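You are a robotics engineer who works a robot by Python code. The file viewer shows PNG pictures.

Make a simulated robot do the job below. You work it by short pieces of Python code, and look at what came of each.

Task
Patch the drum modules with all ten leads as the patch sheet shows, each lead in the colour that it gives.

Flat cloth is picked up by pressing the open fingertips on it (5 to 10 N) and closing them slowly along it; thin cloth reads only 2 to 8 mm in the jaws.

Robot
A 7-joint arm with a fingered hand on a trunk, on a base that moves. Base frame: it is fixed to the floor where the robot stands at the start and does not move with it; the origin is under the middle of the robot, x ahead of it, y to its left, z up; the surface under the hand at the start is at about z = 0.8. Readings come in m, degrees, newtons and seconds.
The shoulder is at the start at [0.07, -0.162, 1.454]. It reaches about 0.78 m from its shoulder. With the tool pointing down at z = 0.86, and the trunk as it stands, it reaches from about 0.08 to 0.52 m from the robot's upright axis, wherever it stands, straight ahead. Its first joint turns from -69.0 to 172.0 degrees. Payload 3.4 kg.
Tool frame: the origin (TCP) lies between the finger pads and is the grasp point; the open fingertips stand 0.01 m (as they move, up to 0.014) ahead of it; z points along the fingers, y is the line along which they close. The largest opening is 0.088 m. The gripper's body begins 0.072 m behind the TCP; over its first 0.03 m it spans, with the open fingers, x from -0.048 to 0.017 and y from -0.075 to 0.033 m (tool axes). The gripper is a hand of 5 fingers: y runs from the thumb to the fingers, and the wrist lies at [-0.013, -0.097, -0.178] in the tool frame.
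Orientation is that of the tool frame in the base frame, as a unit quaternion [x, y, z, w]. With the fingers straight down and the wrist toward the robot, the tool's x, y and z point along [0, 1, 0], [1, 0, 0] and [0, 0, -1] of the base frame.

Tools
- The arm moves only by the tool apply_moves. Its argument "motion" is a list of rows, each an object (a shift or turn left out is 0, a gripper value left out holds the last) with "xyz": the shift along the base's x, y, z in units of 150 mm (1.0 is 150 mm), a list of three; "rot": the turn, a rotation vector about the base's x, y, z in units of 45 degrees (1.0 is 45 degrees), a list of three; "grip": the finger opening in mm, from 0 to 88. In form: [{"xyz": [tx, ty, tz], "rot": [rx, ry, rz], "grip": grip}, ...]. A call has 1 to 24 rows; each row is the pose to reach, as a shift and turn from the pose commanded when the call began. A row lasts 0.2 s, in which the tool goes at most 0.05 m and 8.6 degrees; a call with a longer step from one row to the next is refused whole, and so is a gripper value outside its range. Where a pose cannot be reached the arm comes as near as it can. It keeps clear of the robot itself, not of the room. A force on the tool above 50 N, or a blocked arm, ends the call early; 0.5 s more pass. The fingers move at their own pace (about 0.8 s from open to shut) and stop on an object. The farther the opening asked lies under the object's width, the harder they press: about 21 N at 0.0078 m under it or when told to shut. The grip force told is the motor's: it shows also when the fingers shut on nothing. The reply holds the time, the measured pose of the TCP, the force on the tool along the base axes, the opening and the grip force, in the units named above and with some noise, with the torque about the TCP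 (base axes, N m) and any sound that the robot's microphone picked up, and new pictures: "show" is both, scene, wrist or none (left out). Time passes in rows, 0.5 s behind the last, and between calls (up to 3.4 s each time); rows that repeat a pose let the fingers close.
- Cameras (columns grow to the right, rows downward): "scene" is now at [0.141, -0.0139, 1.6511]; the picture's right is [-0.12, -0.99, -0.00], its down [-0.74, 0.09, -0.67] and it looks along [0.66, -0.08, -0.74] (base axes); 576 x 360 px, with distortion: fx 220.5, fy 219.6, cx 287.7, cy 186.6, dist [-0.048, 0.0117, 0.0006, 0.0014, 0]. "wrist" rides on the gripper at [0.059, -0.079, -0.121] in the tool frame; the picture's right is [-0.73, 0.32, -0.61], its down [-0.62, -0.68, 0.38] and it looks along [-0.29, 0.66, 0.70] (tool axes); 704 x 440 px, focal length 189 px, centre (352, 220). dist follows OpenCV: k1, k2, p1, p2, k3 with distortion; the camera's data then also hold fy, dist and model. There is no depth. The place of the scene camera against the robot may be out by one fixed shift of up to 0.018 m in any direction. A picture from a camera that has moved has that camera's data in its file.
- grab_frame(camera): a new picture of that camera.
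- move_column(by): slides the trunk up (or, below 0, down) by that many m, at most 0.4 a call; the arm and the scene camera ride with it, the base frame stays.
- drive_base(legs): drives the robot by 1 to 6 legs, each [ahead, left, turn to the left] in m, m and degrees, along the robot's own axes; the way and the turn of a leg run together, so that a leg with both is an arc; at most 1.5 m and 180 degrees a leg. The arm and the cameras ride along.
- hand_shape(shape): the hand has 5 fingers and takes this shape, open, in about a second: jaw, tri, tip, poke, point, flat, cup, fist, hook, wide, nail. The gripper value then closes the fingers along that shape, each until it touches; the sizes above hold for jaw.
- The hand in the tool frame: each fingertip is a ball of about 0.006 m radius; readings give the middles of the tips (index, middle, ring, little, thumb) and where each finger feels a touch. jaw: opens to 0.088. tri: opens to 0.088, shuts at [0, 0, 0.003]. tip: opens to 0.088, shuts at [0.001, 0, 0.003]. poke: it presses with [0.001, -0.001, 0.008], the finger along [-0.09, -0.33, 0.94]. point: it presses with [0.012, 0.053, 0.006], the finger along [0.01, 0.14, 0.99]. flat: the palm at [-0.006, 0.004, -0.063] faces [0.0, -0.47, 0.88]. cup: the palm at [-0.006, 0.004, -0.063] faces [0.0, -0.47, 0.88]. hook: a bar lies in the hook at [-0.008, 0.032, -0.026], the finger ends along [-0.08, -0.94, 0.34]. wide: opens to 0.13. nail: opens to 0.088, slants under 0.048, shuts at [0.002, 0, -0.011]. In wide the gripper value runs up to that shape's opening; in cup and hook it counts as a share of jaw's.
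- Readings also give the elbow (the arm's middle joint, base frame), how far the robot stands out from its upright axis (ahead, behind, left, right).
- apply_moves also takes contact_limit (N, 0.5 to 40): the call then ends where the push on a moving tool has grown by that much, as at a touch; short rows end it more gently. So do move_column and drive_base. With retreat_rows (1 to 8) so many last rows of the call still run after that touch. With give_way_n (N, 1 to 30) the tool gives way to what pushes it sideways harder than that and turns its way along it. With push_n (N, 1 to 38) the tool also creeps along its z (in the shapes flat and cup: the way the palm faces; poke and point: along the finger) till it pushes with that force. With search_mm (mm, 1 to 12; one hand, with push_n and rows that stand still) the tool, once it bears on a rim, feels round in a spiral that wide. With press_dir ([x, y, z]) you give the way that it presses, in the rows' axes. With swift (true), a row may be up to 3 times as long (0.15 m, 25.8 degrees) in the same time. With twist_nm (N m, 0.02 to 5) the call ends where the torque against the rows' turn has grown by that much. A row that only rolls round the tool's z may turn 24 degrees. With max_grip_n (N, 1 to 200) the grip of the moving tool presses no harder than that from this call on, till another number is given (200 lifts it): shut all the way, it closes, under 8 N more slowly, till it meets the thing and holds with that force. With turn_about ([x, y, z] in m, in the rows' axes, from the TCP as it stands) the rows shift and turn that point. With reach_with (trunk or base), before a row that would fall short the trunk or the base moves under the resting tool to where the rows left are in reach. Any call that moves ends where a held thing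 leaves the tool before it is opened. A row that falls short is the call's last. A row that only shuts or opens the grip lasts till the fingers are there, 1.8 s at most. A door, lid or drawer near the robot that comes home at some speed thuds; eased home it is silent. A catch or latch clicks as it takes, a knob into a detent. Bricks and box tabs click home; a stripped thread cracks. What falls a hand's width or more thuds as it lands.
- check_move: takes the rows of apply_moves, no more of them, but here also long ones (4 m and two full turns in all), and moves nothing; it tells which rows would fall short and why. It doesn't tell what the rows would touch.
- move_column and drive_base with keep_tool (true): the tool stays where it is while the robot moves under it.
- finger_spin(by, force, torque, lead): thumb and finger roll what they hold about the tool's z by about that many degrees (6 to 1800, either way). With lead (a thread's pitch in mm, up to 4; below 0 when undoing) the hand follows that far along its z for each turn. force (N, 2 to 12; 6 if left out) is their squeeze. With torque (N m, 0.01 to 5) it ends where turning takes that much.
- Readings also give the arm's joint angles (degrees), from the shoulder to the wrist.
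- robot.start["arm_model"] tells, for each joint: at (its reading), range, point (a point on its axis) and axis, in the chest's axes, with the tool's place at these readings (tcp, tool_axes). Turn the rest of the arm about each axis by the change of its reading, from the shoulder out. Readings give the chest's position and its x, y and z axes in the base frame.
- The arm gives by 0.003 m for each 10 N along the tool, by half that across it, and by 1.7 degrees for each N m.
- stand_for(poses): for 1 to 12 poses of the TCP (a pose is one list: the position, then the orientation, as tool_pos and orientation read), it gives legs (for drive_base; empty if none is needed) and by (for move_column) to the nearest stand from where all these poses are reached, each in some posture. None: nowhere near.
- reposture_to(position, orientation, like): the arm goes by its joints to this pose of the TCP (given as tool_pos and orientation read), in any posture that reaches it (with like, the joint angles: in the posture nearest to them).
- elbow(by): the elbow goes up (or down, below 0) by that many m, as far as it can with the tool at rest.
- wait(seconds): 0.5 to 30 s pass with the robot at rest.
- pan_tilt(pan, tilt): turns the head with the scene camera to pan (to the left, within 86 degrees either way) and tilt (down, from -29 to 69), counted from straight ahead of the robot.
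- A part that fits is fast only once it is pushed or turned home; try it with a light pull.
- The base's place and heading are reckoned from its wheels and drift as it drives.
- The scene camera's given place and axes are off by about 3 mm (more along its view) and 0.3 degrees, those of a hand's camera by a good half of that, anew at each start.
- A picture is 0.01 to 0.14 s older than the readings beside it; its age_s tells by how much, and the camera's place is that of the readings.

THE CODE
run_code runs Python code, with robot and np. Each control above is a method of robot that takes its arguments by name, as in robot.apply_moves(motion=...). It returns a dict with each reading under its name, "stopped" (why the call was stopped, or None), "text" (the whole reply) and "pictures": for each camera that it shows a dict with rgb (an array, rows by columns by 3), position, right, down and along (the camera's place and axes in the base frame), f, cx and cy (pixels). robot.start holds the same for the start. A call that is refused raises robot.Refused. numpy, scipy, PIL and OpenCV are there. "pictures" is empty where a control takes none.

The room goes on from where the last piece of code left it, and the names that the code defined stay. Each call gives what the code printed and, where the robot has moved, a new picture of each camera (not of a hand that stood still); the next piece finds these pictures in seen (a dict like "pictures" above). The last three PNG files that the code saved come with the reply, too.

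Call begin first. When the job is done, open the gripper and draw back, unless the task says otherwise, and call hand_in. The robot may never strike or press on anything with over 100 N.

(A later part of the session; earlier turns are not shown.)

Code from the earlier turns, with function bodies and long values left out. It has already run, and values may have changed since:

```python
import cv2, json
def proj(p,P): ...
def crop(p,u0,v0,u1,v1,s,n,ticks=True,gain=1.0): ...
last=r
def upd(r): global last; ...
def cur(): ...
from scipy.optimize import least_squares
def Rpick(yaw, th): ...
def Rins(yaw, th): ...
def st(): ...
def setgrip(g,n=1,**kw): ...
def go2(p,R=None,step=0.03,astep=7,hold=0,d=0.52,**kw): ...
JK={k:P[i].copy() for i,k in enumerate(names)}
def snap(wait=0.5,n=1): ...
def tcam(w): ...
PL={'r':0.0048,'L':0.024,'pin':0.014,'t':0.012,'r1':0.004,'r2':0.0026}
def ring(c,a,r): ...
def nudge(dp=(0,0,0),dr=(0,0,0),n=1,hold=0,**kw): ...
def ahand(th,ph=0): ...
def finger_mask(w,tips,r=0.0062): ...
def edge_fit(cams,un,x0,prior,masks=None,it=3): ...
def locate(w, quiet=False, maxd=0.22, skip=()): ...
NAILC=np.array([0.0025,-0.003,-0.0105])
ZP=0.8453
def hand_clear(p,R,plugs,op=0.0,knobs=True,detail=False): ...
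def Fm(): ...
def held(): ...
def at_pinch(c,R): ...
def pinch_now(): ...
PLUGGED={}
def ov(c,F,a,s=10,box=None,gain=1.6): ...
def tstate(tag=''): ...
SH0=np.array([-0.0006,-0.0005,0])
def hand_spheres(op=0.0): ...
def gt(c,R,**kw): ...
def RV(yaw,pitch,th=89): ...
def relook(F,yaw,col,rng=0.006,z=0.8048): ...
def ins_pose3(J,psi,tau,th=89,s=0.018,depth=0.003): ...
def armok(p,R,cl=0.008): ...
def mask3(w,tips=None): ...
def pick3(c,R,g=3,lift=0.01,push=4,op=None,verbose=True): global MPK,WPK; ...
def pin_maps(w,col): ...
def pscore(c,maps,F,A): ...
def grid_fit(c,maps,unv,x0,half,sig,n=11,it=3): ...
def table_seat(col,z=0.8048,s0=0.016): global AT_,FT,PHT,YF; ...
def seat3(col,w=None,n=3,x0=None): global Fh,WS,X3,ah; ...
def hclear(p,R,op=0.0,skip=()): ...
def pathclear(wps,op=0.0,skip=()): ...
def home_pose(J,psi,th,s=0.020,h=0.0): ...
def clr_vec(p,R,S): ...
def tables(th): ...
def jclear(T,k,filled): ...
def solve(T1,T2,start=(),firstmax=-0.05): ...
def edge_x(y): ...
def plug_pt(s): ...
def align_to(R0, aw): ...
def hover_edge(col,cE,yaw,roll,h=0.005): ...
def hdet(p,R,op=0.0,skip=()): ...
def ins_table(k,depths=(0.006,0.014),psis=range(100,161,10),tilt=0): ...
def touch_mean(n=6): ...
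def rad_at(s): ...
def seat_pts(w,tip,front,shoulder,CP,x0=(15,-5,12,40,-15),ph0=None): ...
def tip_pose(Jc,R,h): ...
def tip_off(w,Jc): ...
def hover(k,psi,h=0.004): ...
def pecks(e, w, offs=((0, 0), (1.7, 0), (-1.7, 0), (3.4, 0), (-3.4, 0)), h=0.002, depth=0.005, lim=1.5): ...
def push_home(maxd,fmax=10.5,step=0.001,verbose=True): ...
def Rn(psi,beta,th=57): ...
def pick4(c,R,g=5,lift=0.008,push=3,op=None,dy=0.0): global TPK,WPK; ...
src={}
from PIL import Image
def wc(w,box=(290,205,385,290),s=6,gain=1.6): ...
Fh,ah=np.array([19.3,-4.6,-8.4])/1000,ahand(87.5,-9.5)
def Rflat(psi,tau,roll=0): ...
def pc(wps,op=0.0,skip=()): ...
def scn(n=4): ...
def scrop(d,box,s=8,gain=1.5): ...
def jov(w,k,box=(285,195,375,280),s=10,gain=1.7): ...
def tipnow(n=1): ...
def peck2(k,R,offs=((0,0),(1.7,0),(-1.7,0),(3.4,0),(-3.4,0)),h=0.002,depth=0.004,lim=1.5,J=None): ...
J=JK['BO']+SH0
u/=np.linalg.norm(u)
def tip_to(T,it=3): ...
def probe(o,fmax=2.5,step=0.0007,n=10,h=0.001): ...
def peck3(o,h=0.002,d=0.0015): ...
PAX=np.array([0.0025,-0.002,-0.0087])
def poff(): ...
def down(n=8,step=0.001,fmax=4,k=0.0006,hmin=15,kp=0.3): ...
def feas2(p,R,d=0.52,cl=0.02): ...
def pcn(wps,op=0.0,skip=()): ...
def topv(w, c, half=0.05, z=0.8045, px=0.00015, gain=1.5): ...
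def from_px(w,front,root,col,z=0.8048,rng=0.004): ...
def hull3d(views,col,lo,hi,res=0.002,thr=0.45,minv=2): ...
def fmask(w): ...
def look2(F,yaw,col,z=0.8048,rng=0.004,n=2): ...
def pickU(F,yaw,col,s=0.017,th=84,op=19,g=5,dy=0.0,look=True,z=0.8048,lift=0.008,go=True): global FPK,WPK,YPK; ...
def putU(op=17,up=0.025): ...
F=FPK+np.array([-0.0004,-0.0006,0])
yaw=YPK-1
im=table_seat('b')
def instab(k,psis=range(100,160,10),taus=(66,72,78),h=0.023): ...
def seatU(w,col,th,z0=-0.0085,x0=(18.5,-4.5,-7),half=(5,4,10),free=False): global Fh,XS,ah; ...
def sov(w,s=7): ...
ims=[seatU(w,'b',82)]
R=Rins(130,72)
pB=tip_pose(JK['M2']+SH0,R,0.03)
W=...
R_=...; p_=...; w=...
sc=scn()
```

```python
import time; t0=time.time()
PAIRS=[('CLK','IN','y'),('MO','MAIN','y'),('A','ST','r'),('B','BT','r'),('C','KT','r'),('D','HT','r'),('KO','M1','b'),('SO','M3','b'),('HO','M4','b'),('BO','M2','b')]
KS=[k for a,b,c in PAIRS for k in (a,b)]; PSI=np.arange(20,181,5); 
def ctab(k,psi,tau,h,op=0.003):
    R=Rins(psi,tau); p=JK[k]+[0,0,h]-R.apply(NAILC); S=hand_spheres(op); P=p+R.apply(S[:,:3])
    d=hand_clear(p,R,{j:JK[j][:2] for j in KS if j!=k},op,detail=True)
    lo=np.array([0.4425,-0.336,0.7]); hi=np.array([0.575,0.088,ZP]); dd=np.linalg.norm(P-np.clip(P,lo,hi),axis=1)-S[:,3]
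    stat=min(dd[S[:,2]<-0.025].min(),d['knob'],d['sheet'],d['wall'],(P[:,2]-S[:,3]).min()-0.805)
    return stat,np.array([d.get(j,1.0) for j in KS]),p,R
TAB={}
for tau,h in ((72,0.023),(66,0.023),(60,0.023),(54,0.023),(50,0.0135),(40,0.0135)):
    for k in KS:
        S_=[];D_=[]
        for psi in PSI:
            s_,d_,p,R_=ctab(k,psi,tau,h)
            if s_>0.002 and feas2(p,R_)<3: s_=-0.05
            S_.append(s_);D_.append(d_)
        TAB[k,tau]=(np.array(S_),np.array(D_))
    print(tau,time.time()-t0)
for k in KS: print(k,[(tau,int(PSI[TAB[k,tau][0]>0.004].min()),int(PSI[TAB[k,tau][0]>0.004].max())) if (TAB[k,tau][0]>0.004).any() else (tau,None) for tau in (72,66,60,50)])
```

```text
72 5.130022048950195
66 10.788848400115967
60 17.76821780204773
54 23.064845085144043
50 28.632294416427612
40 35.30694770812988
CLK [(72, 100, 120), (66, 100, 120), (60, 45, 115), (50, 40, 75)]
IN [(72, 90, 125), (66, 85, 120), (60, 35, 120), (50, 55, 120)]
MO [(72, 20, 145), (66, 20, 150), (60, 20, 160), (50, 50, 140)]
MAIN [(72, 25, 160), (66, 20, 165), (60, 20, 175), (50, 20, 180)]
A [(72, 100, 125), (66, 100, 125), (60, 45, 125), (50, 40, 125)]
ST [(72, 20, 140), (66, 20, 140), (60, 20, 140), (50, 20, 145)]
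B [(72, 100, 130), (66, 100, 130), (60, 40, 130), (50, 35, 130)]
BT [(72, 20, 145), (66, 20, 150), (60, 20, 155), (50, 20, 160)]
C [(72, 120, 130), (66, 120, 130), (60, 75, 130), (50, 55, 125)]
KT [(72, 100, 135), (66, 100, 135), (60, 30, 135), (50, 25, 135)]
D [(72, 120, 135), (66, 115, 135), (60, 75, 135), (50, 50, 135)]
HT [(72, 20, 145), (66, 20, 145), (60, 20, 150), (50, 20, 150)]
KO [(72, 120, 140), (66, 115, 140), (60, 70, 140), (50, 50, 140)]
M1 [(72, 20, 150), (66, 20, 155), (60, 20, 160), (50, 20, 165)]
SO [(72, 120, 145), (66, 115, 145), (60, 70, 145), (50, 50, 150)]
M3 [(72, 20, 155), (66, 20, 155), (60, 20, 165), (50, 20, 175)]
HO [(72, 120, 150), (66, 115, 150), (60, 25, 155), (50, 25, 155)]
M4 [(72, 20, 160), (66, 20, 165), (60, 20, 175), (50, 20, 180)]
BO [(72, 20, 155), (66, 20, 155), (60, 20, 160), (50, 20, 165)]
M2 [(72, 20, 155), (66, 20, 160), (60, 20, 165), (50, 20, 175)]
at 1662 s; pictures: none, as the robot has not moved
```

```python
IDX={k:i for i,k in enumerate(KS)}
def bestc(k,done,tau,lo=20):
    S_,D_=TAB[k,tau]; c=S_.copy(); 
    if done: c=np.minimum(c,D_[:,[IDX[j] for j in done]].min(1))
    c=np.where(PSI>=lo,c,-1); i=c.argmax(); return c[i],PSI[i]
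def cost(k,done,taus,lo=20):
    a=max((bestc(k,done,t,lo)+(t,) for t in taus)); b=max((bestc(k,done,t,lo)+(t,) for t in (50,40)))
    return min(a[0],b[0]),a,b
import itertools, functools
def dp_order(start,taus,lo=20):
    rem=[p for p in PAIRS if not (p[0] in start and p[1] in start)]
    @functools.lru_cache(None)
    def f(mask):
        if mask==0: return (1,0,())
        done=set(start)|{k for i,p in enumerate(rem) if not mask>>i&1 for k in p[:2]}; best=(-9,0,())
        for i,p in enumerate(rem):
            if not mask>>i&1: continue
            nx=f(mask&~(1<<i))
            for a,b in (p[:2],p[1::-1]):
                cs=[]; d=set(done)
                for k in (a,b):
                    if k not in d: cs.append((k,cost(k,sorted(d),taus,lo)[0])); d.add(k)
                v=(round(min([nx[0]]+[c for k,c in cs]),4),nx[1]+sum(min(c,0.008) for k,c in cs),tuple(k for k,c in cs)+nx[2])
                if v[:2]>best[:2]: best=v
        return best
    return f((1<<len(rem))-1)
def showorder(start,order,taus,lo=20):
    d=list(start); out=[]
    for k in order:
        c,a,b=cost(k,d,taus,lo); out.append('%s %d(psi%d t%d)/%d(psi%d t%d)'%(k,a[0]*1000,a[1],a[2],b[0]*1000,b[1],b[2])); d.append(k)
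    print('; '.join(out))
for start in (('BO',),('BO','M2')):
    for taus in ((66,),(60,)):
        t0=time.time(); v=dp_order(start,taus); print(start,taus,v[0],round(time.time()-t0)); showorder(start,v[2],taus)
```

```text
('BO',) (66,) 0.001 2
KO 19(psi135 t66)/20(psi50 t40); M1 18(psi50 t66)/17(psi175 t40); C 10(psi130 t66)/20(psi85 t40); KT 11(psi135 t66)/10(psi135 t40); SO 16(psi130 t66)/20(psi50 t40); M3 17(psi40 t66)/16(psi35 t50); HO 1(psi115 t66)/14(psi85 t40); M4 23(psi85 t66)/20(psi80 t40); A 7(psi125 t66)/11(psi125 t50); ST 12(psi140 t66)/14(psi145 t40); CLK 2(psi110 t66)/6(psi65 t40); IN 9(psi120 t66)/9(psi120 t50); D 1(psi115 t66)/5(psi110 t40); HT 14(psi145 t66)/14(psi145 t40); B 2(psi115 t66)/2(psi115 t40); BT 2(psi115 t66)/2(psi115 t40); M2 14(psi130 t66)/12(psi125 t50); MO 11(psi125 t66)/11(psi125 t50); MAIN 19(psi50 t66)/16(psi45 t40)
('BO',) (60,) 0.0022 2
KO 21(psi125 t60)/20(psi50 t40); M1 18(psi50 t60)/17(psi175 t40); C 11(psi130 t60)/20(psi85 t40); KT 12(psi135 t60)/10(psi135 t40); SO 17(psi125 t60)/20(psi50 t40); M3 16(psi40 t60)/16(psi35 t50); M2 20(psi110 t60)/18(psi90 t40); A 9(psi125 t60)/11(psi125 t50); ST 14(psi140 t60)/14(psi145 t40); HO 8(psi95 t60)/14(psi85 t40); M4 15(psi45 t60)/15(psi40 t50); D 2(psi115 t60)/5(psi110 t40); HT 16(psi145 t60)/14(psi145 t40); CLK 2(psi110 t60)/6(psi65 t40); IN 9(psi120 t60)/9(psi120 t50); MO 13(psi130 t60)/11(psi125 t50); MAIN 19(psi50 t60)/16(psi45 t40); B 2(psi115 t60)/2(psi115 t40); BT 2(psi115 t60)/2(psi115 t40)
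('BO', 'M2') (66,) 0.001 1
KO 19(psi135 t66)/20(psi50 t40); M1 9(psi65 t66)/8(psi65 t40); C 10(psi130 t66)/20(psi85 t40); KT 11(psi135 t66)/10(psi135 t40); SO 16(psi130 t66)/20(psi50 t40); M3 13(psi30 t66)/12(psi25 t50); A 7(psi125 t66)/11(psi125 t50); ST 12(psi140 t66)/14(psi145 t40); CLK 2(psi110 t66)/6(psi65 t40); IN 9(psi120 t66)/9(psi120 t50); HO 1(psi115 t66)/14(psi85 t40); M4 15(psi45 t66)/15(psi40 t50); D 1(psi115 t66)/5(psi110 t40); HT 14(psi145 t66)/14(psi145 t40); B 2(psi115 t66)/2(psi115 t40); BT 2(psi115 t66)/2(psi115 t40); MO 11(psi125 t66)/11(psi125 t50); MAIN 19(psi50 t66)/16(psi45 t40)
('BO', 'M2') (60,) 0.0022 1
KO 21(psi125 t60)/20(psi50 t40); M1 11(psi70 t60)/8(psi65 t40); C 11(psi130 t60)/20(psi85 t40); KT 12(psi135 t60)/10(psi135 t40); SO 17(psi125 t60)/20(psi50 t40); M3 13(psi30 t60)/12(psi25 t50); A 9(psi125 t60)/11(psi125 t50); ST 14(psi140 t60)/14(psi145 t40); HO 8(psi95 t60)/14(psi85 t40); M4 15(psi45 t60)/15(psi40 t50); D 2(psi115 t60)/5(psi110 t40); HT 16(psi145 t60)/14(psi145 t40); CLK 2(psi110 t60)/6(psi65 t40); IN 9(psi120 t60)/9(psi120 t50); MO 13(psi130 t60)/11(psi125 t50); MAIN 19(psi50 t60)/16(psi45 t40); B 2(psi115 t60)/2(psi115 t40); BT 2(psi115 t60)/2(psi115 t40)
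at 1662 s; pictures: none, as the robot has not moved
```

```python
def aimU(k,col,th):
    global J,u,v
    w=snap(n=4); im=seatU(w,col,th,x0=XS,half=(1.5,2,4)); s_=locate(w,skip=tuple(PLUGGED),maxd=0.2)
    J=JK[k]+(s_ if s_ is not None else SH0); J[2]=JK[k][2]+np.clip(J[2]-JK[k][2],-0.001,0.001)
    u=J-w['position']; u[2]=0; u/=np.linalg.norm(u); v=np.cross([0,0,1.],u)
    return w,im
def hunt(offs=((0,0),(-2,0),(2,0),(0,1.7),(0,-1.7),(-4,0),(4,0),(-2,1.7),(-2,-1.7),(2,1.7),(2,-1.7)),h=0.002,d=0.0018):
    for o in offs:
        e=tipnow()-J
        if e[2]<0.001: nudge([0,0,h-e[2]],n=2,hold=2)
        tip_to(J+(u*o[0]+v*o[1])/1000+[0,0,h],it=2); e0=tipnow()-J
        nudge([0,0,-(e0[2]+d)],n=4,hold=5); f=Fm(); e=(tipnow()-J)*1000
        if f[2]<0.8 and -e[2]<1.3: nudge([0,0,-0.001],hold=5); f=Fm(); e=(tipnow()-J)*1000
        print('  ',o,'u %.1f v %.1f d %.1f | Fu %.1f Fv %.1f Fz %.1f w %.1f'%(e@u,e@v,-e[2],f@u,f@v,f[2],last['grip_width']*1000))
        if not held(): return False
        if f[2]<0.7 and -e[2]>1.0: return True
    return False
w,im=aimU('M2','b',82); ims=[im]
p=tip_pose(J,R,0.008); r=go2(p,R,step=0.006,contact_limit=3); print(r['stopped']); w=snap(n=3); ims.append(cv2.resize(jov(w,'M2'),(385,364)))
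print(hunt(offs=((0,0),(-2,0),(2,0),(0,1.7),(0,-1.7)))); w=snap(n=3); ims.append(cv2.resize(jov(w,'M2'),(385,364)))
Image.fromarray(np.hstack(ims)).save('o.png')
```

```text
seat front [17.9 -3.6 -6.3] phi -10.4 tip [31.6 -6.2 -4.4] y at pinch -0.8 score 0.91
  panel shift [-0.28  0.1  -0.26] n 3 res 0.08
None
   (0, 0) u 0.7 v 1.3 d 0.1 | Fu 0.2 Fv 0.2 Fz 1.6 w 5.7
   (-2, 0) u -1.9 v -0.6 d 0.8 | Fu 0.2 Fv 0.1 Fz 1.0 w 5.9
   (2, 0) u 2.2 v 0.1 d 0.2 | Fu -0.0 Fv 0.0 Fz 1.7 w 4.6
   (0, 1.7) u 0.8 v 0.6 d 1.4 | Fu 0.1 Fv -0.1 Fz 3.0 w 3.8
   (0, -1.7) u -0.9 v -3.8 d 2.1 | Fu 0.5 Fv -0.1 Fz 2.0 w 3.4
False
at 1699 s; pictures: scene, wrist, o.png
```

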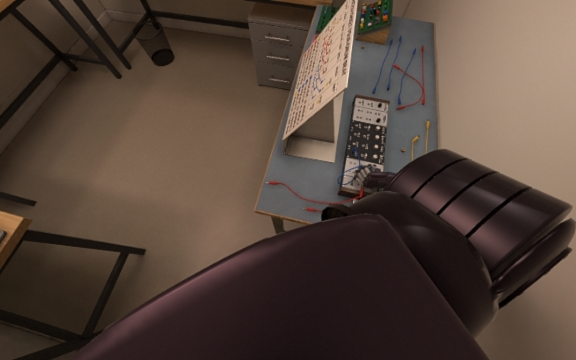

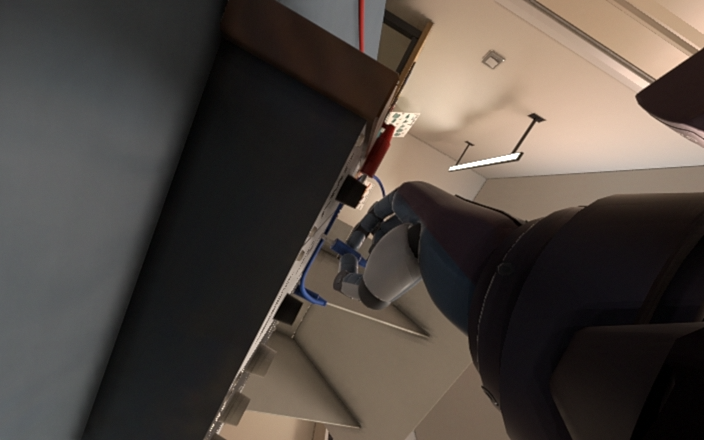

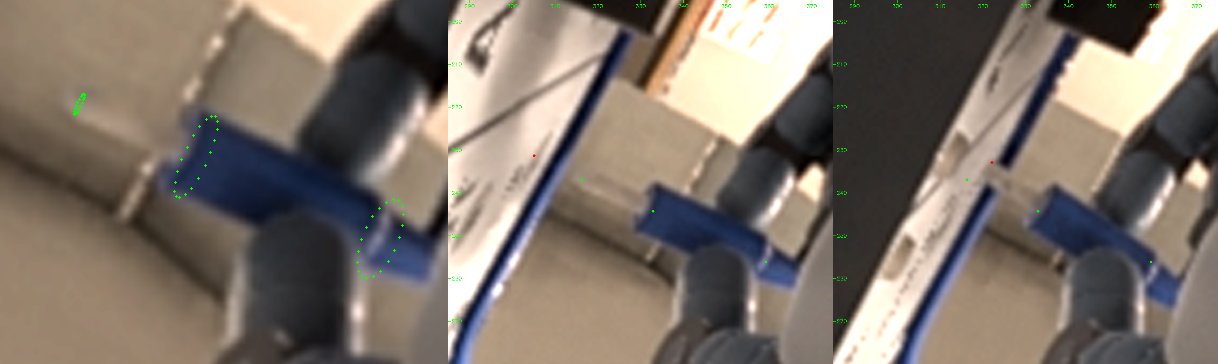

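```python
w0=snap(n=3); tstate()
nudge([0,0,0.012],n=4,hold=2); w=snap(n=5); tstate()
Image.fromarray(np.hstack([jov(w0,'M2',box=(295,210,375,280),s=10),jov(w,'M2',box=(285,210,375,280),s=10)])).save('o.png'); print(np.round((tipnow()-J)*1000,1),w['position'])
```

```text
w 3.7 f 5.0 Fz 2.4 sep 16.3 I[  3.3   5.6 -10.1] T[  2.7 -10.7 -11.2] t0[-1.7 -3.4  2.5] t4[-1.3  3.4  1.3]
 w 3.8 f 4.8 Fz -0.3 sep 17.0 I[  3.3   5.6 -10.1] T[  3.2 -11.3 -11.6] t0[-0.7 -3.8  1.3] t4[-0.2  4.4  1.6]
[2.4 2.  8.3] [ 0.6329 -0.3028  0.8623]
at 1702 s; pictures: scene, wrist, o.png
```

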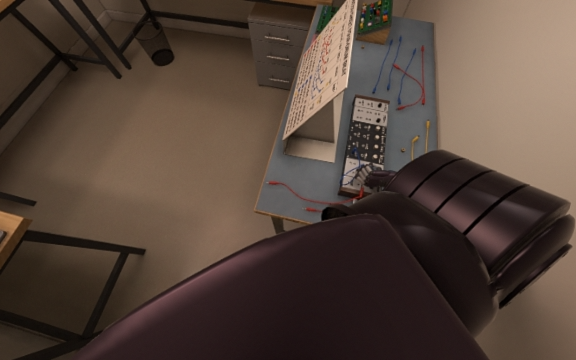

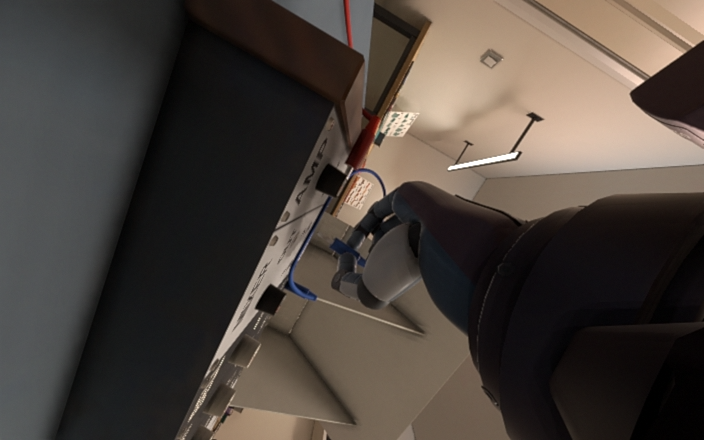

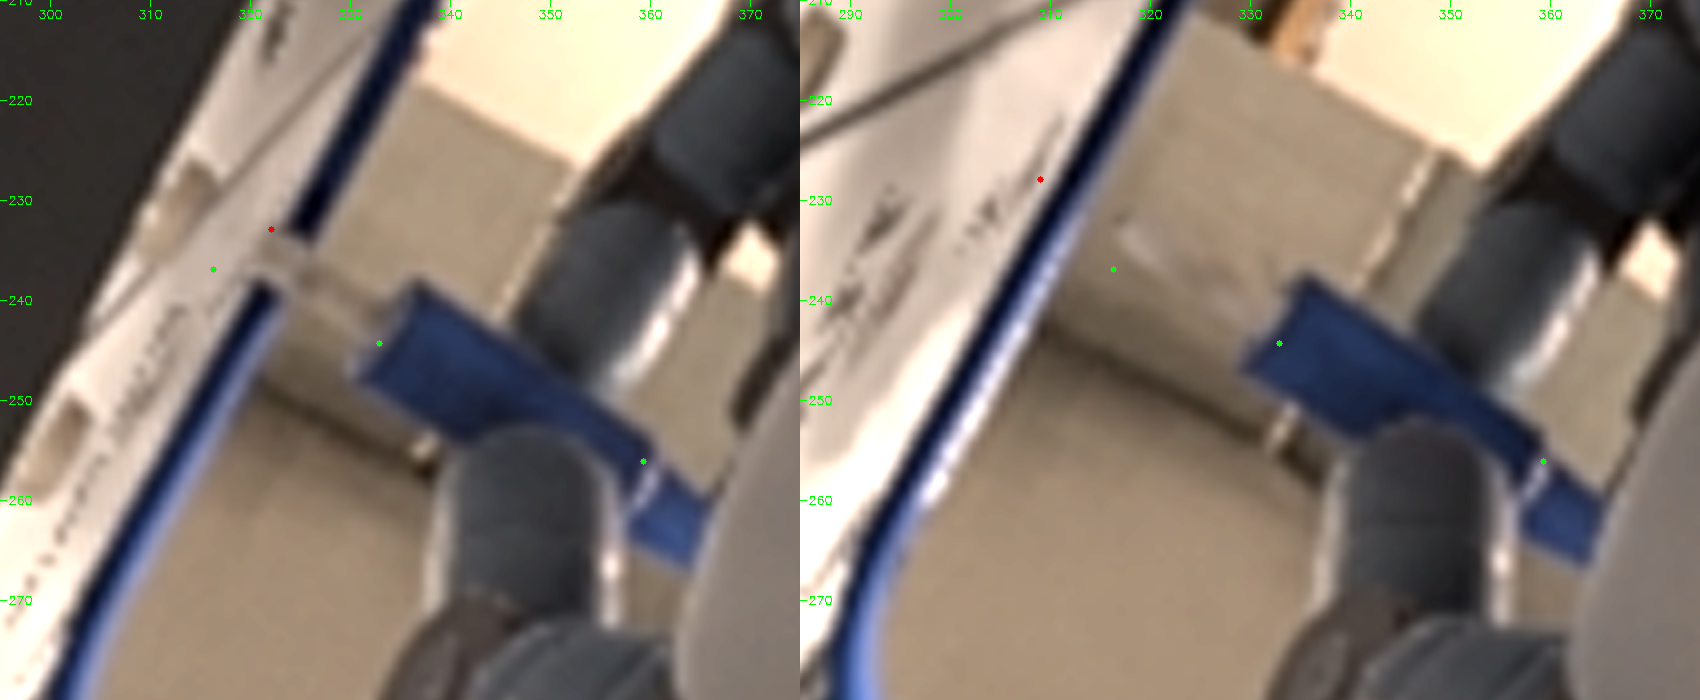

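```python
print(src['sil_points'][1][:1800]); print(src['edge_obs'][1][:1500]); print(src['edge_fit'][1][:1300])
T,CP=touch_mean(4); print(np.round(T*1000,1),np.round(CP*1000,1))
F_,a_,x_=seat_pts(w,np.array([316.3,231.8]),np.array([332.3,242.6]),np.array([356.2,258.2]),CP,x0=(17,-4,-7,80,-5))
```

```text
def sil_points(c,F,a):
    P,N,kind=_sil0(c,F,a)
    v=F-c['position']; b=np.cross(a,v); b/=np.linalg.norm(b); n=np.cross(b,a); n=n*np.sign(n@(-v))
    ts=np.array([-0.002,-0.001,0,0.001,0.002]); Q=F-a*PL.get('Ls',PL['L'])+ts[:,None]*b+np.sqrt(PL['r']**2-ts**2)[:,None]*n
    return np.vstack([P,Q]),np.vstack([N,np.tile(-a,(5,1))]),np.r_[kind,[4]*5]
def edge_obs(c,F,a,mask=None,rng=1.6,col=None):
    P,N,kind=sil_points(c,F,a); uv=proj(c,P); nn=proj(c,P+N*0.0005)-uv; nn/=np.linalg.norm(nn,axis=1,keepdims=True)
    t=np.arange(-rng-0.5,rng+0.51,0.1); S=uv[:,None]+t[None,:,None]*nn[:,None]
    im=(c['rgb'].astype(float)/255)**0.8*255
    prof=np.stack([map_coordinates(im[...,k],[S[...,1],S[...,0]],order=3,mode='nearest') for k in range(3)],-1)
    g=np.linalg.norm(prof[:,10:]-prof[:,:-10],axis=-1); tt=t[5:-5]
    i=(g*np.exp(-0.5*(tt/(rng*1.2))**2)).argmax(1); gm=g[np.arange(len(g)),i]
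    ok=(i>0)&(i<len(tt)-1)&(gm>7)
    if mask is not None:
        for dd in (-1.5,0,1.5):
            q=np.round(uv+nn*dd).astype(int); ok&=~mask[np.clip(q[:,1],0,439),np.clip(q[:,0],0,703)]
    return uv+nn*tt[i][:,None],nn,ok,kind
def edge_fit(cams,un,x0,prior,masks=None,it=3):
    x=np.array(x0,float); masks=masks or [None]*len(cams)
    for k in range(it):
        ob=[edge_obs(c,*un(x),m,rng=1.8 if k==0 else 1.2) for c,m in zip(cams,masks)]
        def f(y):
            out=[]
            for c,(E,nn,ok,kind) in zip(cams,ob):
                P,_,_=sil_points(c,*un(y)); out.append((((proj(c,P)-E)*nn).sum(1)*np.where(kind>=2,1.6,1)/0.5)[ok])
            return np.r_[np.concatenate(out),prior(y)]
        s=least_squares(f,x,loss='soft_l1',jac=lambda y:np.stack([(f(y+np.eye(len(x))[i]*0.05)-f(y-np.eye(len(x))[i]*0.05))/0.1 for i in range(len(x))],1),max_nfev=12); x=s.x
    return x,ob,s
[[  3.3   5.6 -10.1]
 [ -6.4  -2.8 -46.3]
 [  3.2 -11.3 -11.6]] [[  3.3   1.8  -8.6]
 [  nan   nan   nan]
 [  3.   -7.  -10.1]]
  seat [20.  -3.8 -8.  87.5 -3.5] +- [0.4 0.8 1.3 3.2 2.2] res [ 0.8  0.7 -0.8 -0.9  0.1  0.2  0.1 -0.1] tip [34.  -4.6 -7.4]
at 1704 s; pictures: scene, wrist
```

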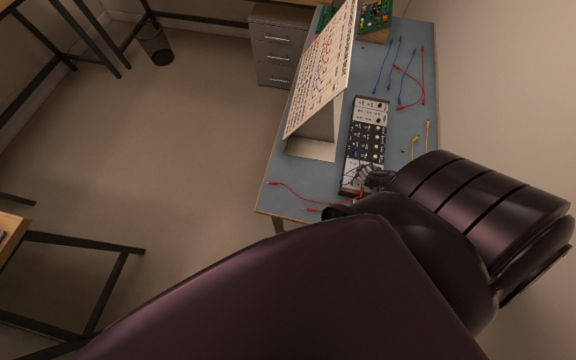

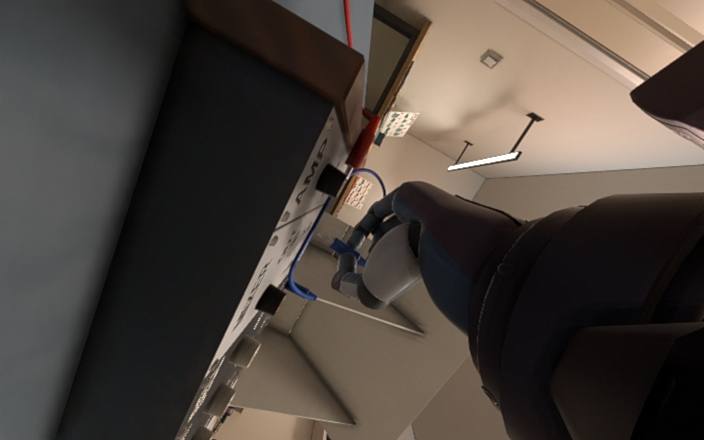

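```python
def seat_m(w,tip,front,th,sh=None,z0=-0.0085):
    global Fh,ah,XS
    c=tcam(w)
    def un(x): a=ahand(th,x[2]); return np.array([x[0]/1000,x[1]/1000,z0+(x[0]/1000-0.0025)*a[2]/a[0]]),a
    def f(x):
        F,a=un(x); uv=proj(c,[F+a*PL['pin'],F,F-a*PL['L']]); out=[uv[0]-tip,uv[1]-front]
        if sh is not None: d=uv[0]-uv[2]; d/=np.linalg.norm(d); out.append([np.cross(np.r_[d,0],np.r_[uv[2]-sh,0])[2]])
        return np.concatenate(out)
    s=least_squares(f,[18,-4,-5.]); XS=s.x; Fh,ah=un(s.x); print('  seat front',np.round(Fh*1000,1),'phi %.1f'%s.x[2],'tip',np.round((Fh+ah*0.014)*1000,1),'res',np.round(s.fun,1))
seat_m(w,np.array([316.3,231.8]),np.array([332.3,242.6]),85,np.array([356.2,258.2]))
R=Rins(130,78); go2(tip_pose(J,R,0.004),R,step=0.004,astep=3); print(hclear(*cur(),skip=('M2',)))
def hop(o,h=0.002,n=12,pn=1.0):
    e=tipnow()-J
    if e[2]<0.001: nudge([0,0,h-e[2]],n=2,hold=2)
    tip_to(J+(u*o[0]+v*o[1])/1000+[0,0,h],it=2)
    upd(robot.apply_moves(motion=[{}]*n,push_n=pn,press_dir=[0,0,-1])); f=Fm(); e=(tipnow()-J)*1000
    print('  ',o,'u %.1f v %.1f d %.1f | Fu %.1f Fv %.1f Fz %.1f w %.1f'%(e@u,e@v,-e[2],f@u,f@v,f[2],last['grip_width']*1000)); return -e[2]
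d=hop((0,0)); w=snap(n=4); Image.fromarray(jov(w,'M2',box=(295,210,375,280),s=10)).save('o.png')
```

```text
seat front [19.7 -3.2 -7. ] phi -1.8 tip [33.6 -3.6 -5.8] res [ 0.3  0.3 -0.3 -0.3 -0.1]
(0.019, 'knob')
   (0, 0) u -0.2 v -1.3 d 0.3 | Fu -0.1 Fv 0.1 Fz 0.4 w 3.7
at 1711 s; pictures: scene, wrist, o.png
```

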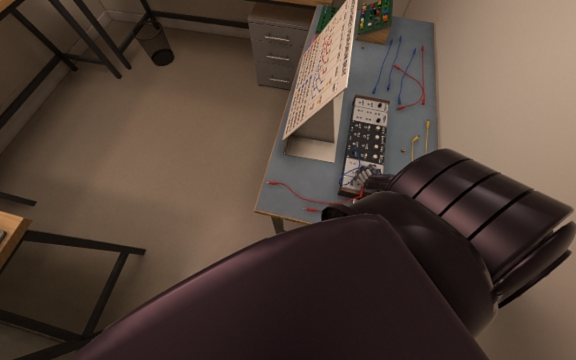

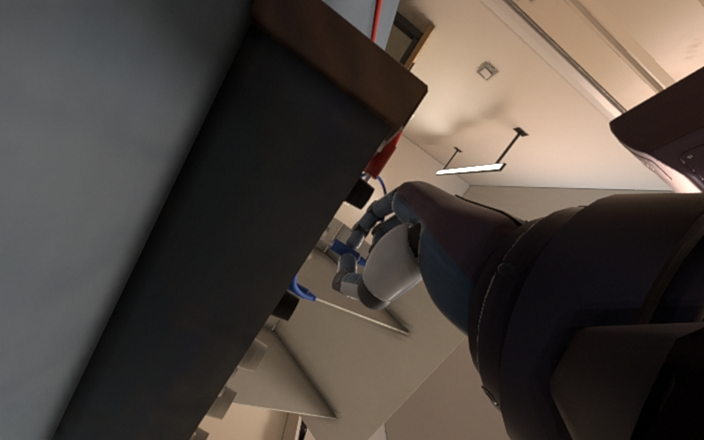

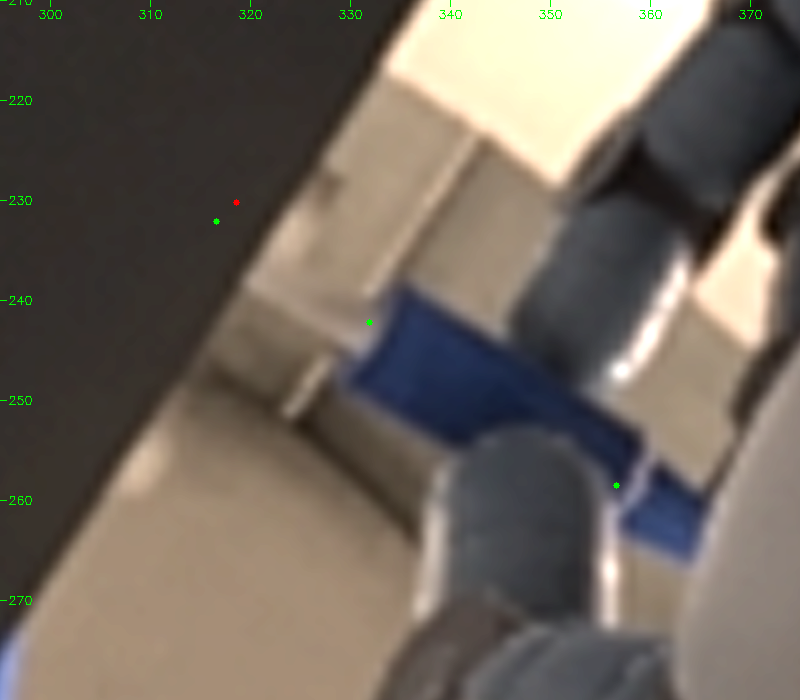

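```python
GU,GV=np.meshgrid(np.arange(-7,7.01,0.25),np.arange(-4,4.01,0.25),indexing='ij')
from scipy.ndimage import gaussian_filter
def hunt(n=8,su=2.2,sv=0.9,mu=(0,0),reset=True,rc=1.3,thr=1.7,pn=1.0):
    global PRI,HOPS
    if reset: PRI=np.exp(-0.5*(((GU-mu[0])/su)**2+((GV-mu[1])/sv)**2)); HOPS=[]
    for i in range(n):
        sm=gaussian_filter(PRI,1.1/0.25); j=np.unravel_index(sm.argmax(),sm.shape); o=(GU[j],GV[j])
        e=tipnow()-J
        if e[2]<0.0008: nudge([0,0,0.002-e[2]],n=2,hold=2)
        tip_to(J+(u*o[0]+v*o[1])/1000+[0,0,0.0017],it=2)
        upd(robot.apply_moves(motion=[{}]*20,push_n=pn,press_dir=[0,0,-1])); f=Fm(); e=(tipnow()-J)*1000; HOPS.append((e@u,e@v,-e[2]))
        print('  aim %.1f %.1f: u %.1f v %.1f d %.1f | Fu %.1f Fv %.1f Fz %.1f w %.1f'%(*o,e@u,e@v,-e[2],f@u,f@v,f[2],last['grip_width']*1000))
        if not held(): return False
        if -e[2]>thr: return True
        PRI=PRI*(1-0.92/(1+np.exp((np.hypot(GU-e@u,GV-e@v)-rc)/0.3)))
    return False
print(hunt(6)); w=snap(n=4); Image.fromarray(jov(w,'M2',box=(295,210,375,280),s=10)).save('o.png')
```

```text
aim 0.0 0.0: u -0.8 v 1.6 d 0.3 | Fu -0.0 Fv -0.1 Fz 0.4 w 3.8
  aim 0.5 -0.2: u 0.9 v 0.9 d 0.2 | Fu 0.0 Fv -0.0 Fz 0.9 w 3.8
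  aim -1.0 -0.5: u -1.8 v -1.3 d 0.7 | Fu -0.1 Fv 0.1 Fz 0.9 w 3.6
  aim 1.0 -0.5: u 1.9 v -0.9 d 0.8 | Fu -0.1 Fv -0.0 Fz 0.7 w 3.3
  aim -0.8 -0.2: u -2.1 v 0.9 d 0.5 | Fu -0.1 Fv -0.0 Fz 0.6 w 3.2
  aim 0.0 -0.5: u -0.6 v -0.4 d 1.4 | Fu 0.1 Fv 0.2 Fz 0.5 w 3.3
False
at 1764 s; pictures: scene, wrist, o.png
```

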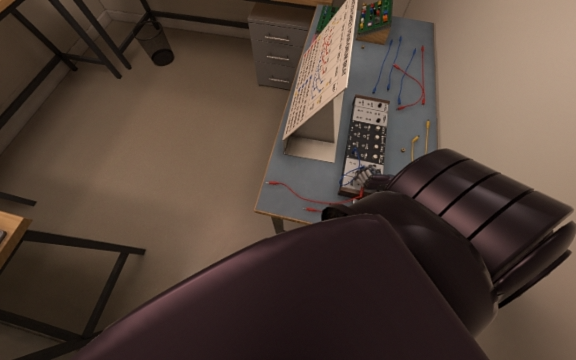

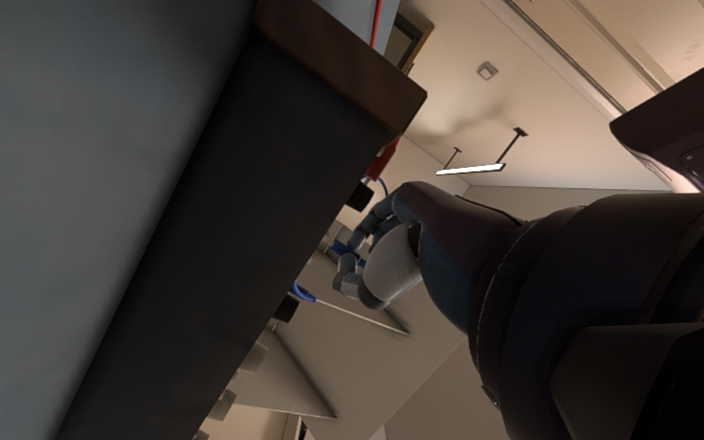

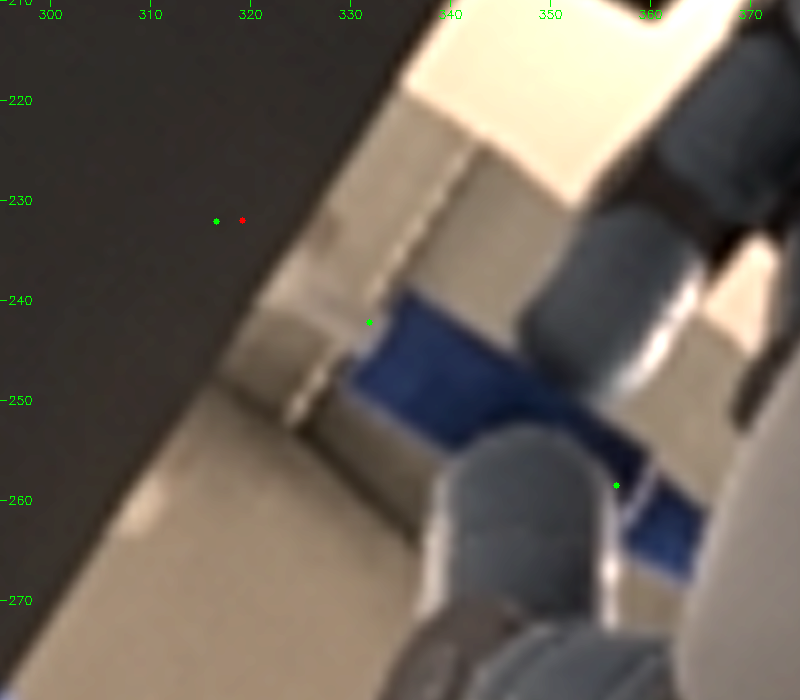

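```python
for pn in (1.3,1.8):
    upd(robot.apply_moves(motion=[{}]*12,push_n=pn,press_dir=[0,0,-1])); f=Fm(); e=(tipnow()-J)*1000
    print('u %.1f v %.1f d %.1f | Fu %.1f Fv %.1f Fz %.1f w %.1f'%(e@u,e@v,-e[2],f@u,f@v,f[2],last['grip_width']*1000)); e=poff()*1000; print('pinch u %.1f v %.1f h %.1f'%(e@u,e@v,e[2]))
w=snap(n=4); tstate(); Image.fromarray(jov(w,'M2',box=(295,210,375,280),s=10)).save('o.png')
```

```text
u -0.5 v -0.4 d 1.4 | Fu 0.2 Fv 0.5 Fz 1.6 w 3.3
pinch u 3.4 v -0.8 h 29.6
u -0.5 v -0.4 d 1.4 | Fu 0.1 Fv 0.3 Fz 1.3 w 3.3
pinch u 3.4 v -0.8 h 29.6
 w 3.3 f 5.0 Fz 1.2 sep 17.4 I[ 2.1  6.3 -9.5] T[  2.4 -11.  -11.2] t0[ 0.4 -4.4  1.8] t4[0.4 3.8 2.4]
at 1770 s; pictures: scene, wrist, o.png
```

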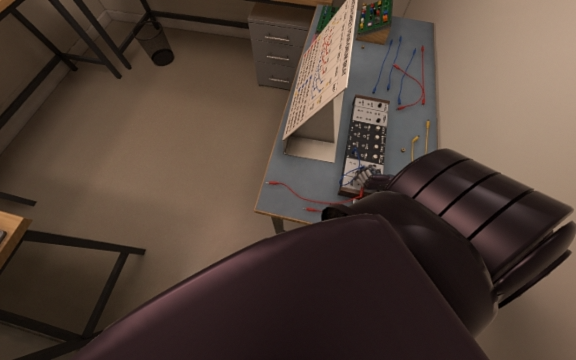

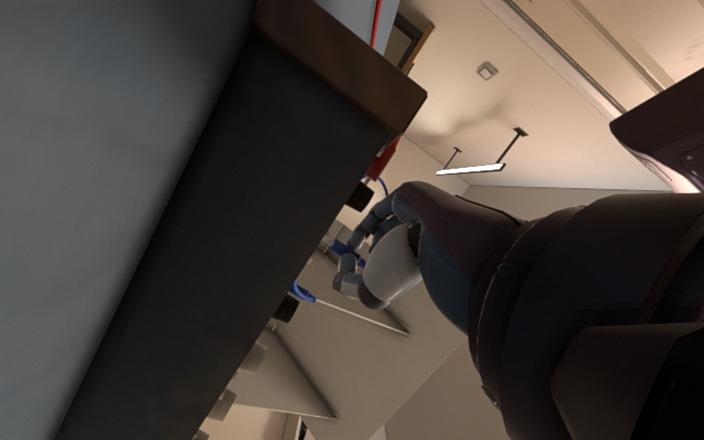

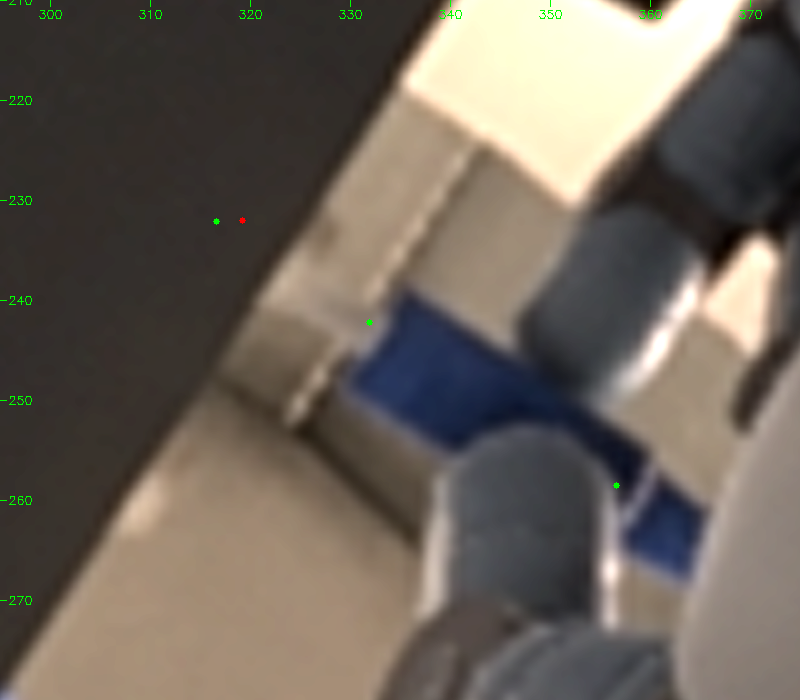

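```python
nudge([0,0,0.011],n=4,hold=3)
def gray(w): return cv2.cvtColor(w['rgb'],cv2.COLOR_RGB2GRAY).astype(np.float32)
def shift_at(wa,wb,uv,h=14):
    u0,v0=int(uv[0]),int(uv[1]); A=gray(wa)[v0-h:v0+h,u0-h:u0+h]; B=gray(wb)
    p0=np.array([[[u0,v0]]],np.float32); p1,s_,e_=cv2.calcOpticalFlowPyrLK(gray(wa).astype(np.uint8),B.astype(np.uint8),p0,None,winSize=(2*h+1,2*h+1),maxLevel=2); return (p1-p0).ravel()
w0=snap(n=3); Pk=np.array([0.534,-0.2995,ZP+0.007]); uvk=proj(w0,Pk)[0]; print(uvk); t0_=tipnow()
dv=proj(w0,Pk-v*0.001)[0]-uvk; dz=proj(w0,Pk-np.array([0,0,0.001]))[0]-uvk; M=np.linalg.inv(np.c_[dv,dz]); cum=0
for stp in [0.4]*7+[-0.4]*7:
    nudge(v*stp/1000,hold=3); cum+=stp; w=snap(wait=0,n=2); e=(tipnow()-t0_)*1000
    print('cmd %.1f | read v %.1f z %.1f | seen v %.2f z %.2f'%(cum,e@v,e[2],*(M@shift_at(w0,w,uvk))),last['joint angles'])
```

```text
[342.3953 187.6339]
cmd 0.4 | read v -1.0 z 1.4 | seen v 1.12 z 0.68 [-29.4, 34.6, 16.1, 56.1, -32.5, 74.3, -34.8]
cmd 0.8 | read v 1.3 z 1.4 | seen v 1.33 z 0.25 [-29.3, 34.5, 16.0, 56.1, -32.5, 74.2, -34.8]
cmd 1.2 | read v 1.3 z 1.4 | seen v 1.37 z 0.25 [-29.3, 34.5, 16.0, 56.1, -32.5, 74.2, -34.8]
cmd 1.6 | read v 1.3 z 1.4 | seen v 1.37 z 0.24 [-29.3, 34.5, 16.0, 56.1, -32.5, 74.2, -34.8]
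cmd 2.0 | read v 2.2 z 0.6 | seen v 2.74 z -0.23 [-29.5, 34.4, 16.0, 56.3, -32.5, 74.1, -34.9]
cmd 2.4 | read v 2.2 z 0.6 | seen v 2.71 z -0.25 [-29.5, 34.4, 16.0, 56.3, -32.5, 74.1, -34.9]
cmd 2.8 | read v 2.2 z 0.6 | seen v 2.69 z -0.19 [-29.5, 34.4, 16.0, 56.3, -32.5, 74.1, -34.9]
cmd 2.4 | read v 2.2 z 0.6 | seen v 2.69 z -0.22 [-29.5, 34.4, 16.0, 56.3, -32.5, 74.1, -34.9]
cmd 2.0 | read v 1.4 z 0.5 | seen v 2.73 z 0.03 [-29.5, 34.4, 16.1, 56.3, -32.5, 74.1, -34.9]
cmd 1.6 | read v 1.4 z 0.5 | seen v 2.70 z -0.04 [-29.5, 34.4, 16.1, 56.3, -32.5, 74.1, -34.9]
cmd 1.2 | read v -0.4 z -0.7 | seen v 1.72 z 0.15 [-29.4, 34.5, 16.0, 56.1, -32.5, 74.2, -34.9]
cmd 0.8 | read v -0.4 z -0.8 | seen v 1.77 z 0.13 [-29.4, 34.5, 16.1, 56.1, -32.5, 74.2, -34.9]
cmd 0.4 | read v -0.9 z 0.5 | seen v 0.71 z 0.83 [-29.3, 34.6, 16.1, 56.1, -32.5, 74.2, -34.8]
cmd 0.0 | read v -1.2 z 0.1 | seen v 0.61 z 0.38 [-29.2, 34.6, 16.0, 55.8, -32.5, 74.3, -34.8]
at 1784 s; pictures: scene, wrist
```

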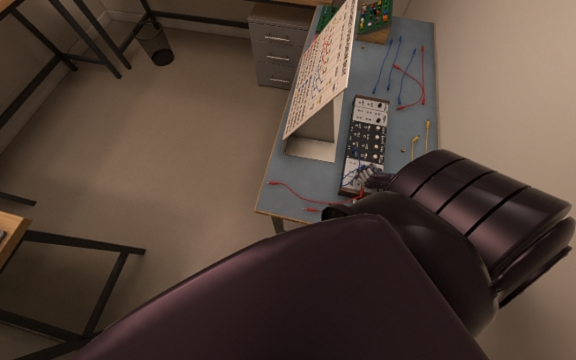

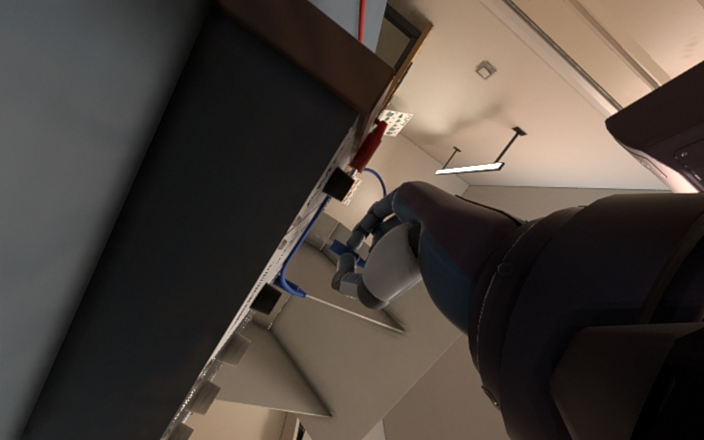

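```python
def seatE(w,th,x0=None,z0=-0.0085,verbose=True):
    global Fh,ah,XS
    c=tcam(w); m=finger_mask(w,np.array(w['tips'])[[0,4]]); x0=np.array(XS if x0 is None else x0,float)
    def un(x): a=ahand(th,x[2]); return np.array([x[0]/1000,x[1]/1000,z0+(x[0]/1000-0.0025)*a[2]/a[0]]),a
    x,ob,s=edge_fit([c],un,x0,lambda y:(y-x0)/[3,3,6],[m],it=4); XS=x; Fh,ah=un(x)
    if verbose: print('  seat front',np.round(Fh*1000,1),'phi %.1f'%x[2],'tip',np.round((Fh+ah*0.014)*1000,1),'n',ob[0][2].sum(),'rms %.2f'%(np.sqrt(np.mean(s.fun**2))))
    im=ov(c,Fh,ah,s=10,box=(305,220,369,274))
    for q in ((ob[0][0][ob[0][2]]-[305,220]+0.5)*10).astype(int): cv2.circle(im,tuple(q),1,(255,0,0),-1)
    return im
go2(tip_pose(J,R,0.024),R,step=0.006); w=snap(n=5)
im=seatE(w,85); s_=locate(w,skip=tuple(PLUGGED),maxd=0.2)
Image.fromarray(np.hstack([im,cv2.resize(jov(w,'M2',box=(270,195,375,280),s=7),(667,540))])).save('o.png')
```

```text
seat front [19.  -4.4 -7.1] phi -1.4 tip [32.9 -4.8 -5.8] n 43 rms 0.68
at 1786 s; pictures: scene, wrist, o.png
```

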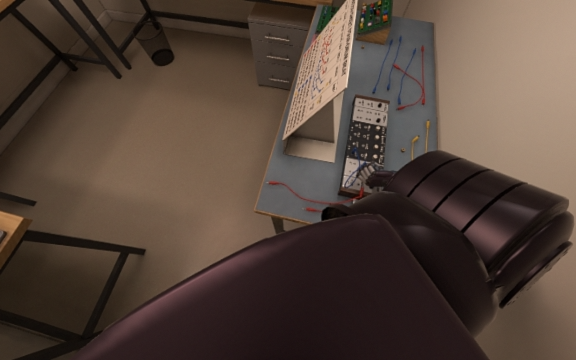

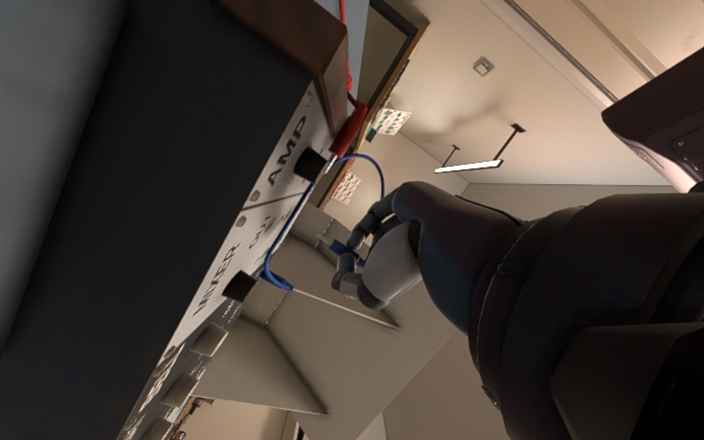

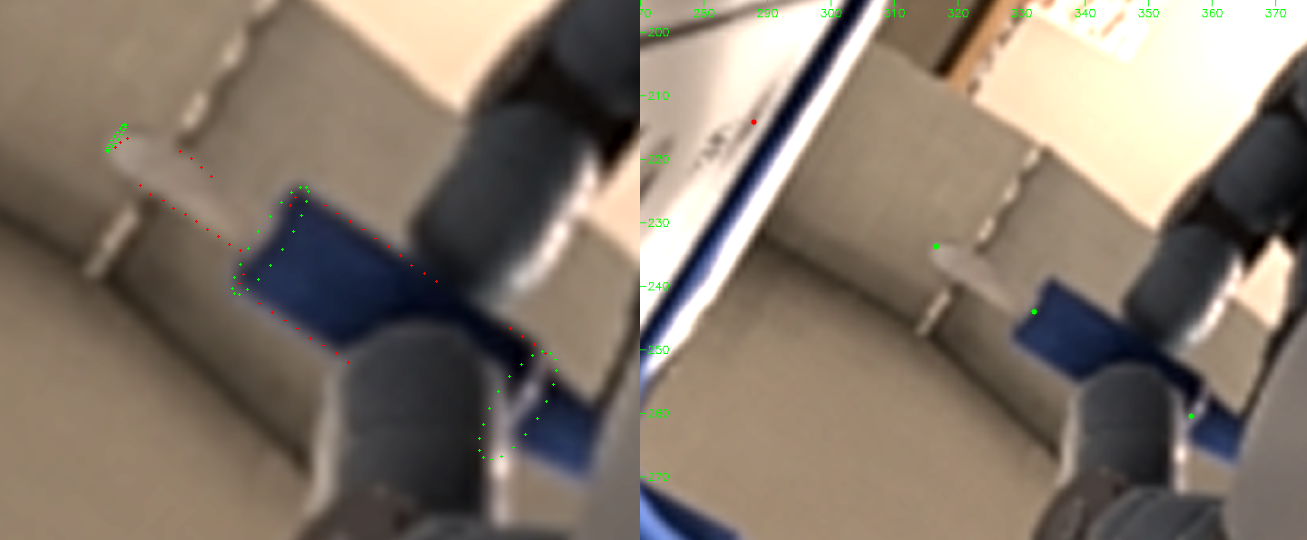

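```python
def ymid(n=1):
    t=last.get('touch'); T=np.array(last['fingertips'])[[0,4]]; return T[:,1].mean()
def seatE(w,th,x0=None,ym=None,verbose=True):
    # x = (front x, z of the axis at the pinch, phi); the axis passes midway between the fingertips
    global Fh,ah,XS,PAX
    c=tcam(w); T=np.array(w['tips'])[[0,4]]; m=finger_mask(w,T); ym=T[:,1].mean() if ym is None else ym; x0=np.array(XS if x0 is None else x0,float)
    def un(x): a=ahand(th,x[2]); return np.array([0.0025,ym,x[1]/1000])+a*(x[0]/1000-0.0025)/a[0],a
    x,ob,s=edge_fit([c],un,x0,lambda y:(y-x0)/[3,3,6],[m],it=4); XS=x; Fh,ah=un(x); PAX=np.array([0.0025,ym,x[1]/1000])
    if verbose: print('  seat front',np.round(Fh*1000,1),'z %.1f phi %.1f ym %.1f'%(x[1],x[2],ym*1000),'tip',np.round((Fh+ah*0.014)*1000,1),'n',ob[0][2].sum(),'rms %.2f'%(np.sqrt(np.mean(s.fun**2))))
    im=ov(c,Fh,ah,s=10,box=(305,220,369,274))
    for q in ((ob[0][0][ob[0][2]]-[305,220])*10).astype(int): cv2.circle(im,tuple(q),1,(255,0,0),-1)
    return im
im=seatE(w,84,x0=(18.5,-6.5,-1))
def jring(w,k,Jc=None,half=14,s=19):
    Jc=JK[k]+SH0 if Jc is None else Jc; c=np.round(proj(w,Jc)[0]).astype(int); im=crop(w,c[0]-half,c[1]-half,c[0]+half,c[1]+half,s,None,gain=1.3,ticks=True)
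    for r_ in (0.0019,0.0045):
        for q in ((proj(w,ring(Jc,np.array([0,0,1.]),r_))-c+half)*s).astype(int): cv2.circle(im,tuple(q),1,(255,0,0),-1)
    return im
Image.fromarray(np.hstack([im[:532],jring(w,'M2'),jring(w,'MO')])).save('o.png'); print(src['find_jack'][1][:1500])
```

```text
seat front [18.2 -2.7 -4.4] z -6.1 phi -1.0 ym -2.4 tip [32.1 -2.9 -3. ] n 43 rms 0.60
(p, u0, v0, u1, v1, s, n, ticks=True, gain=1.0)
at 1786 s; pictures: o.png
```

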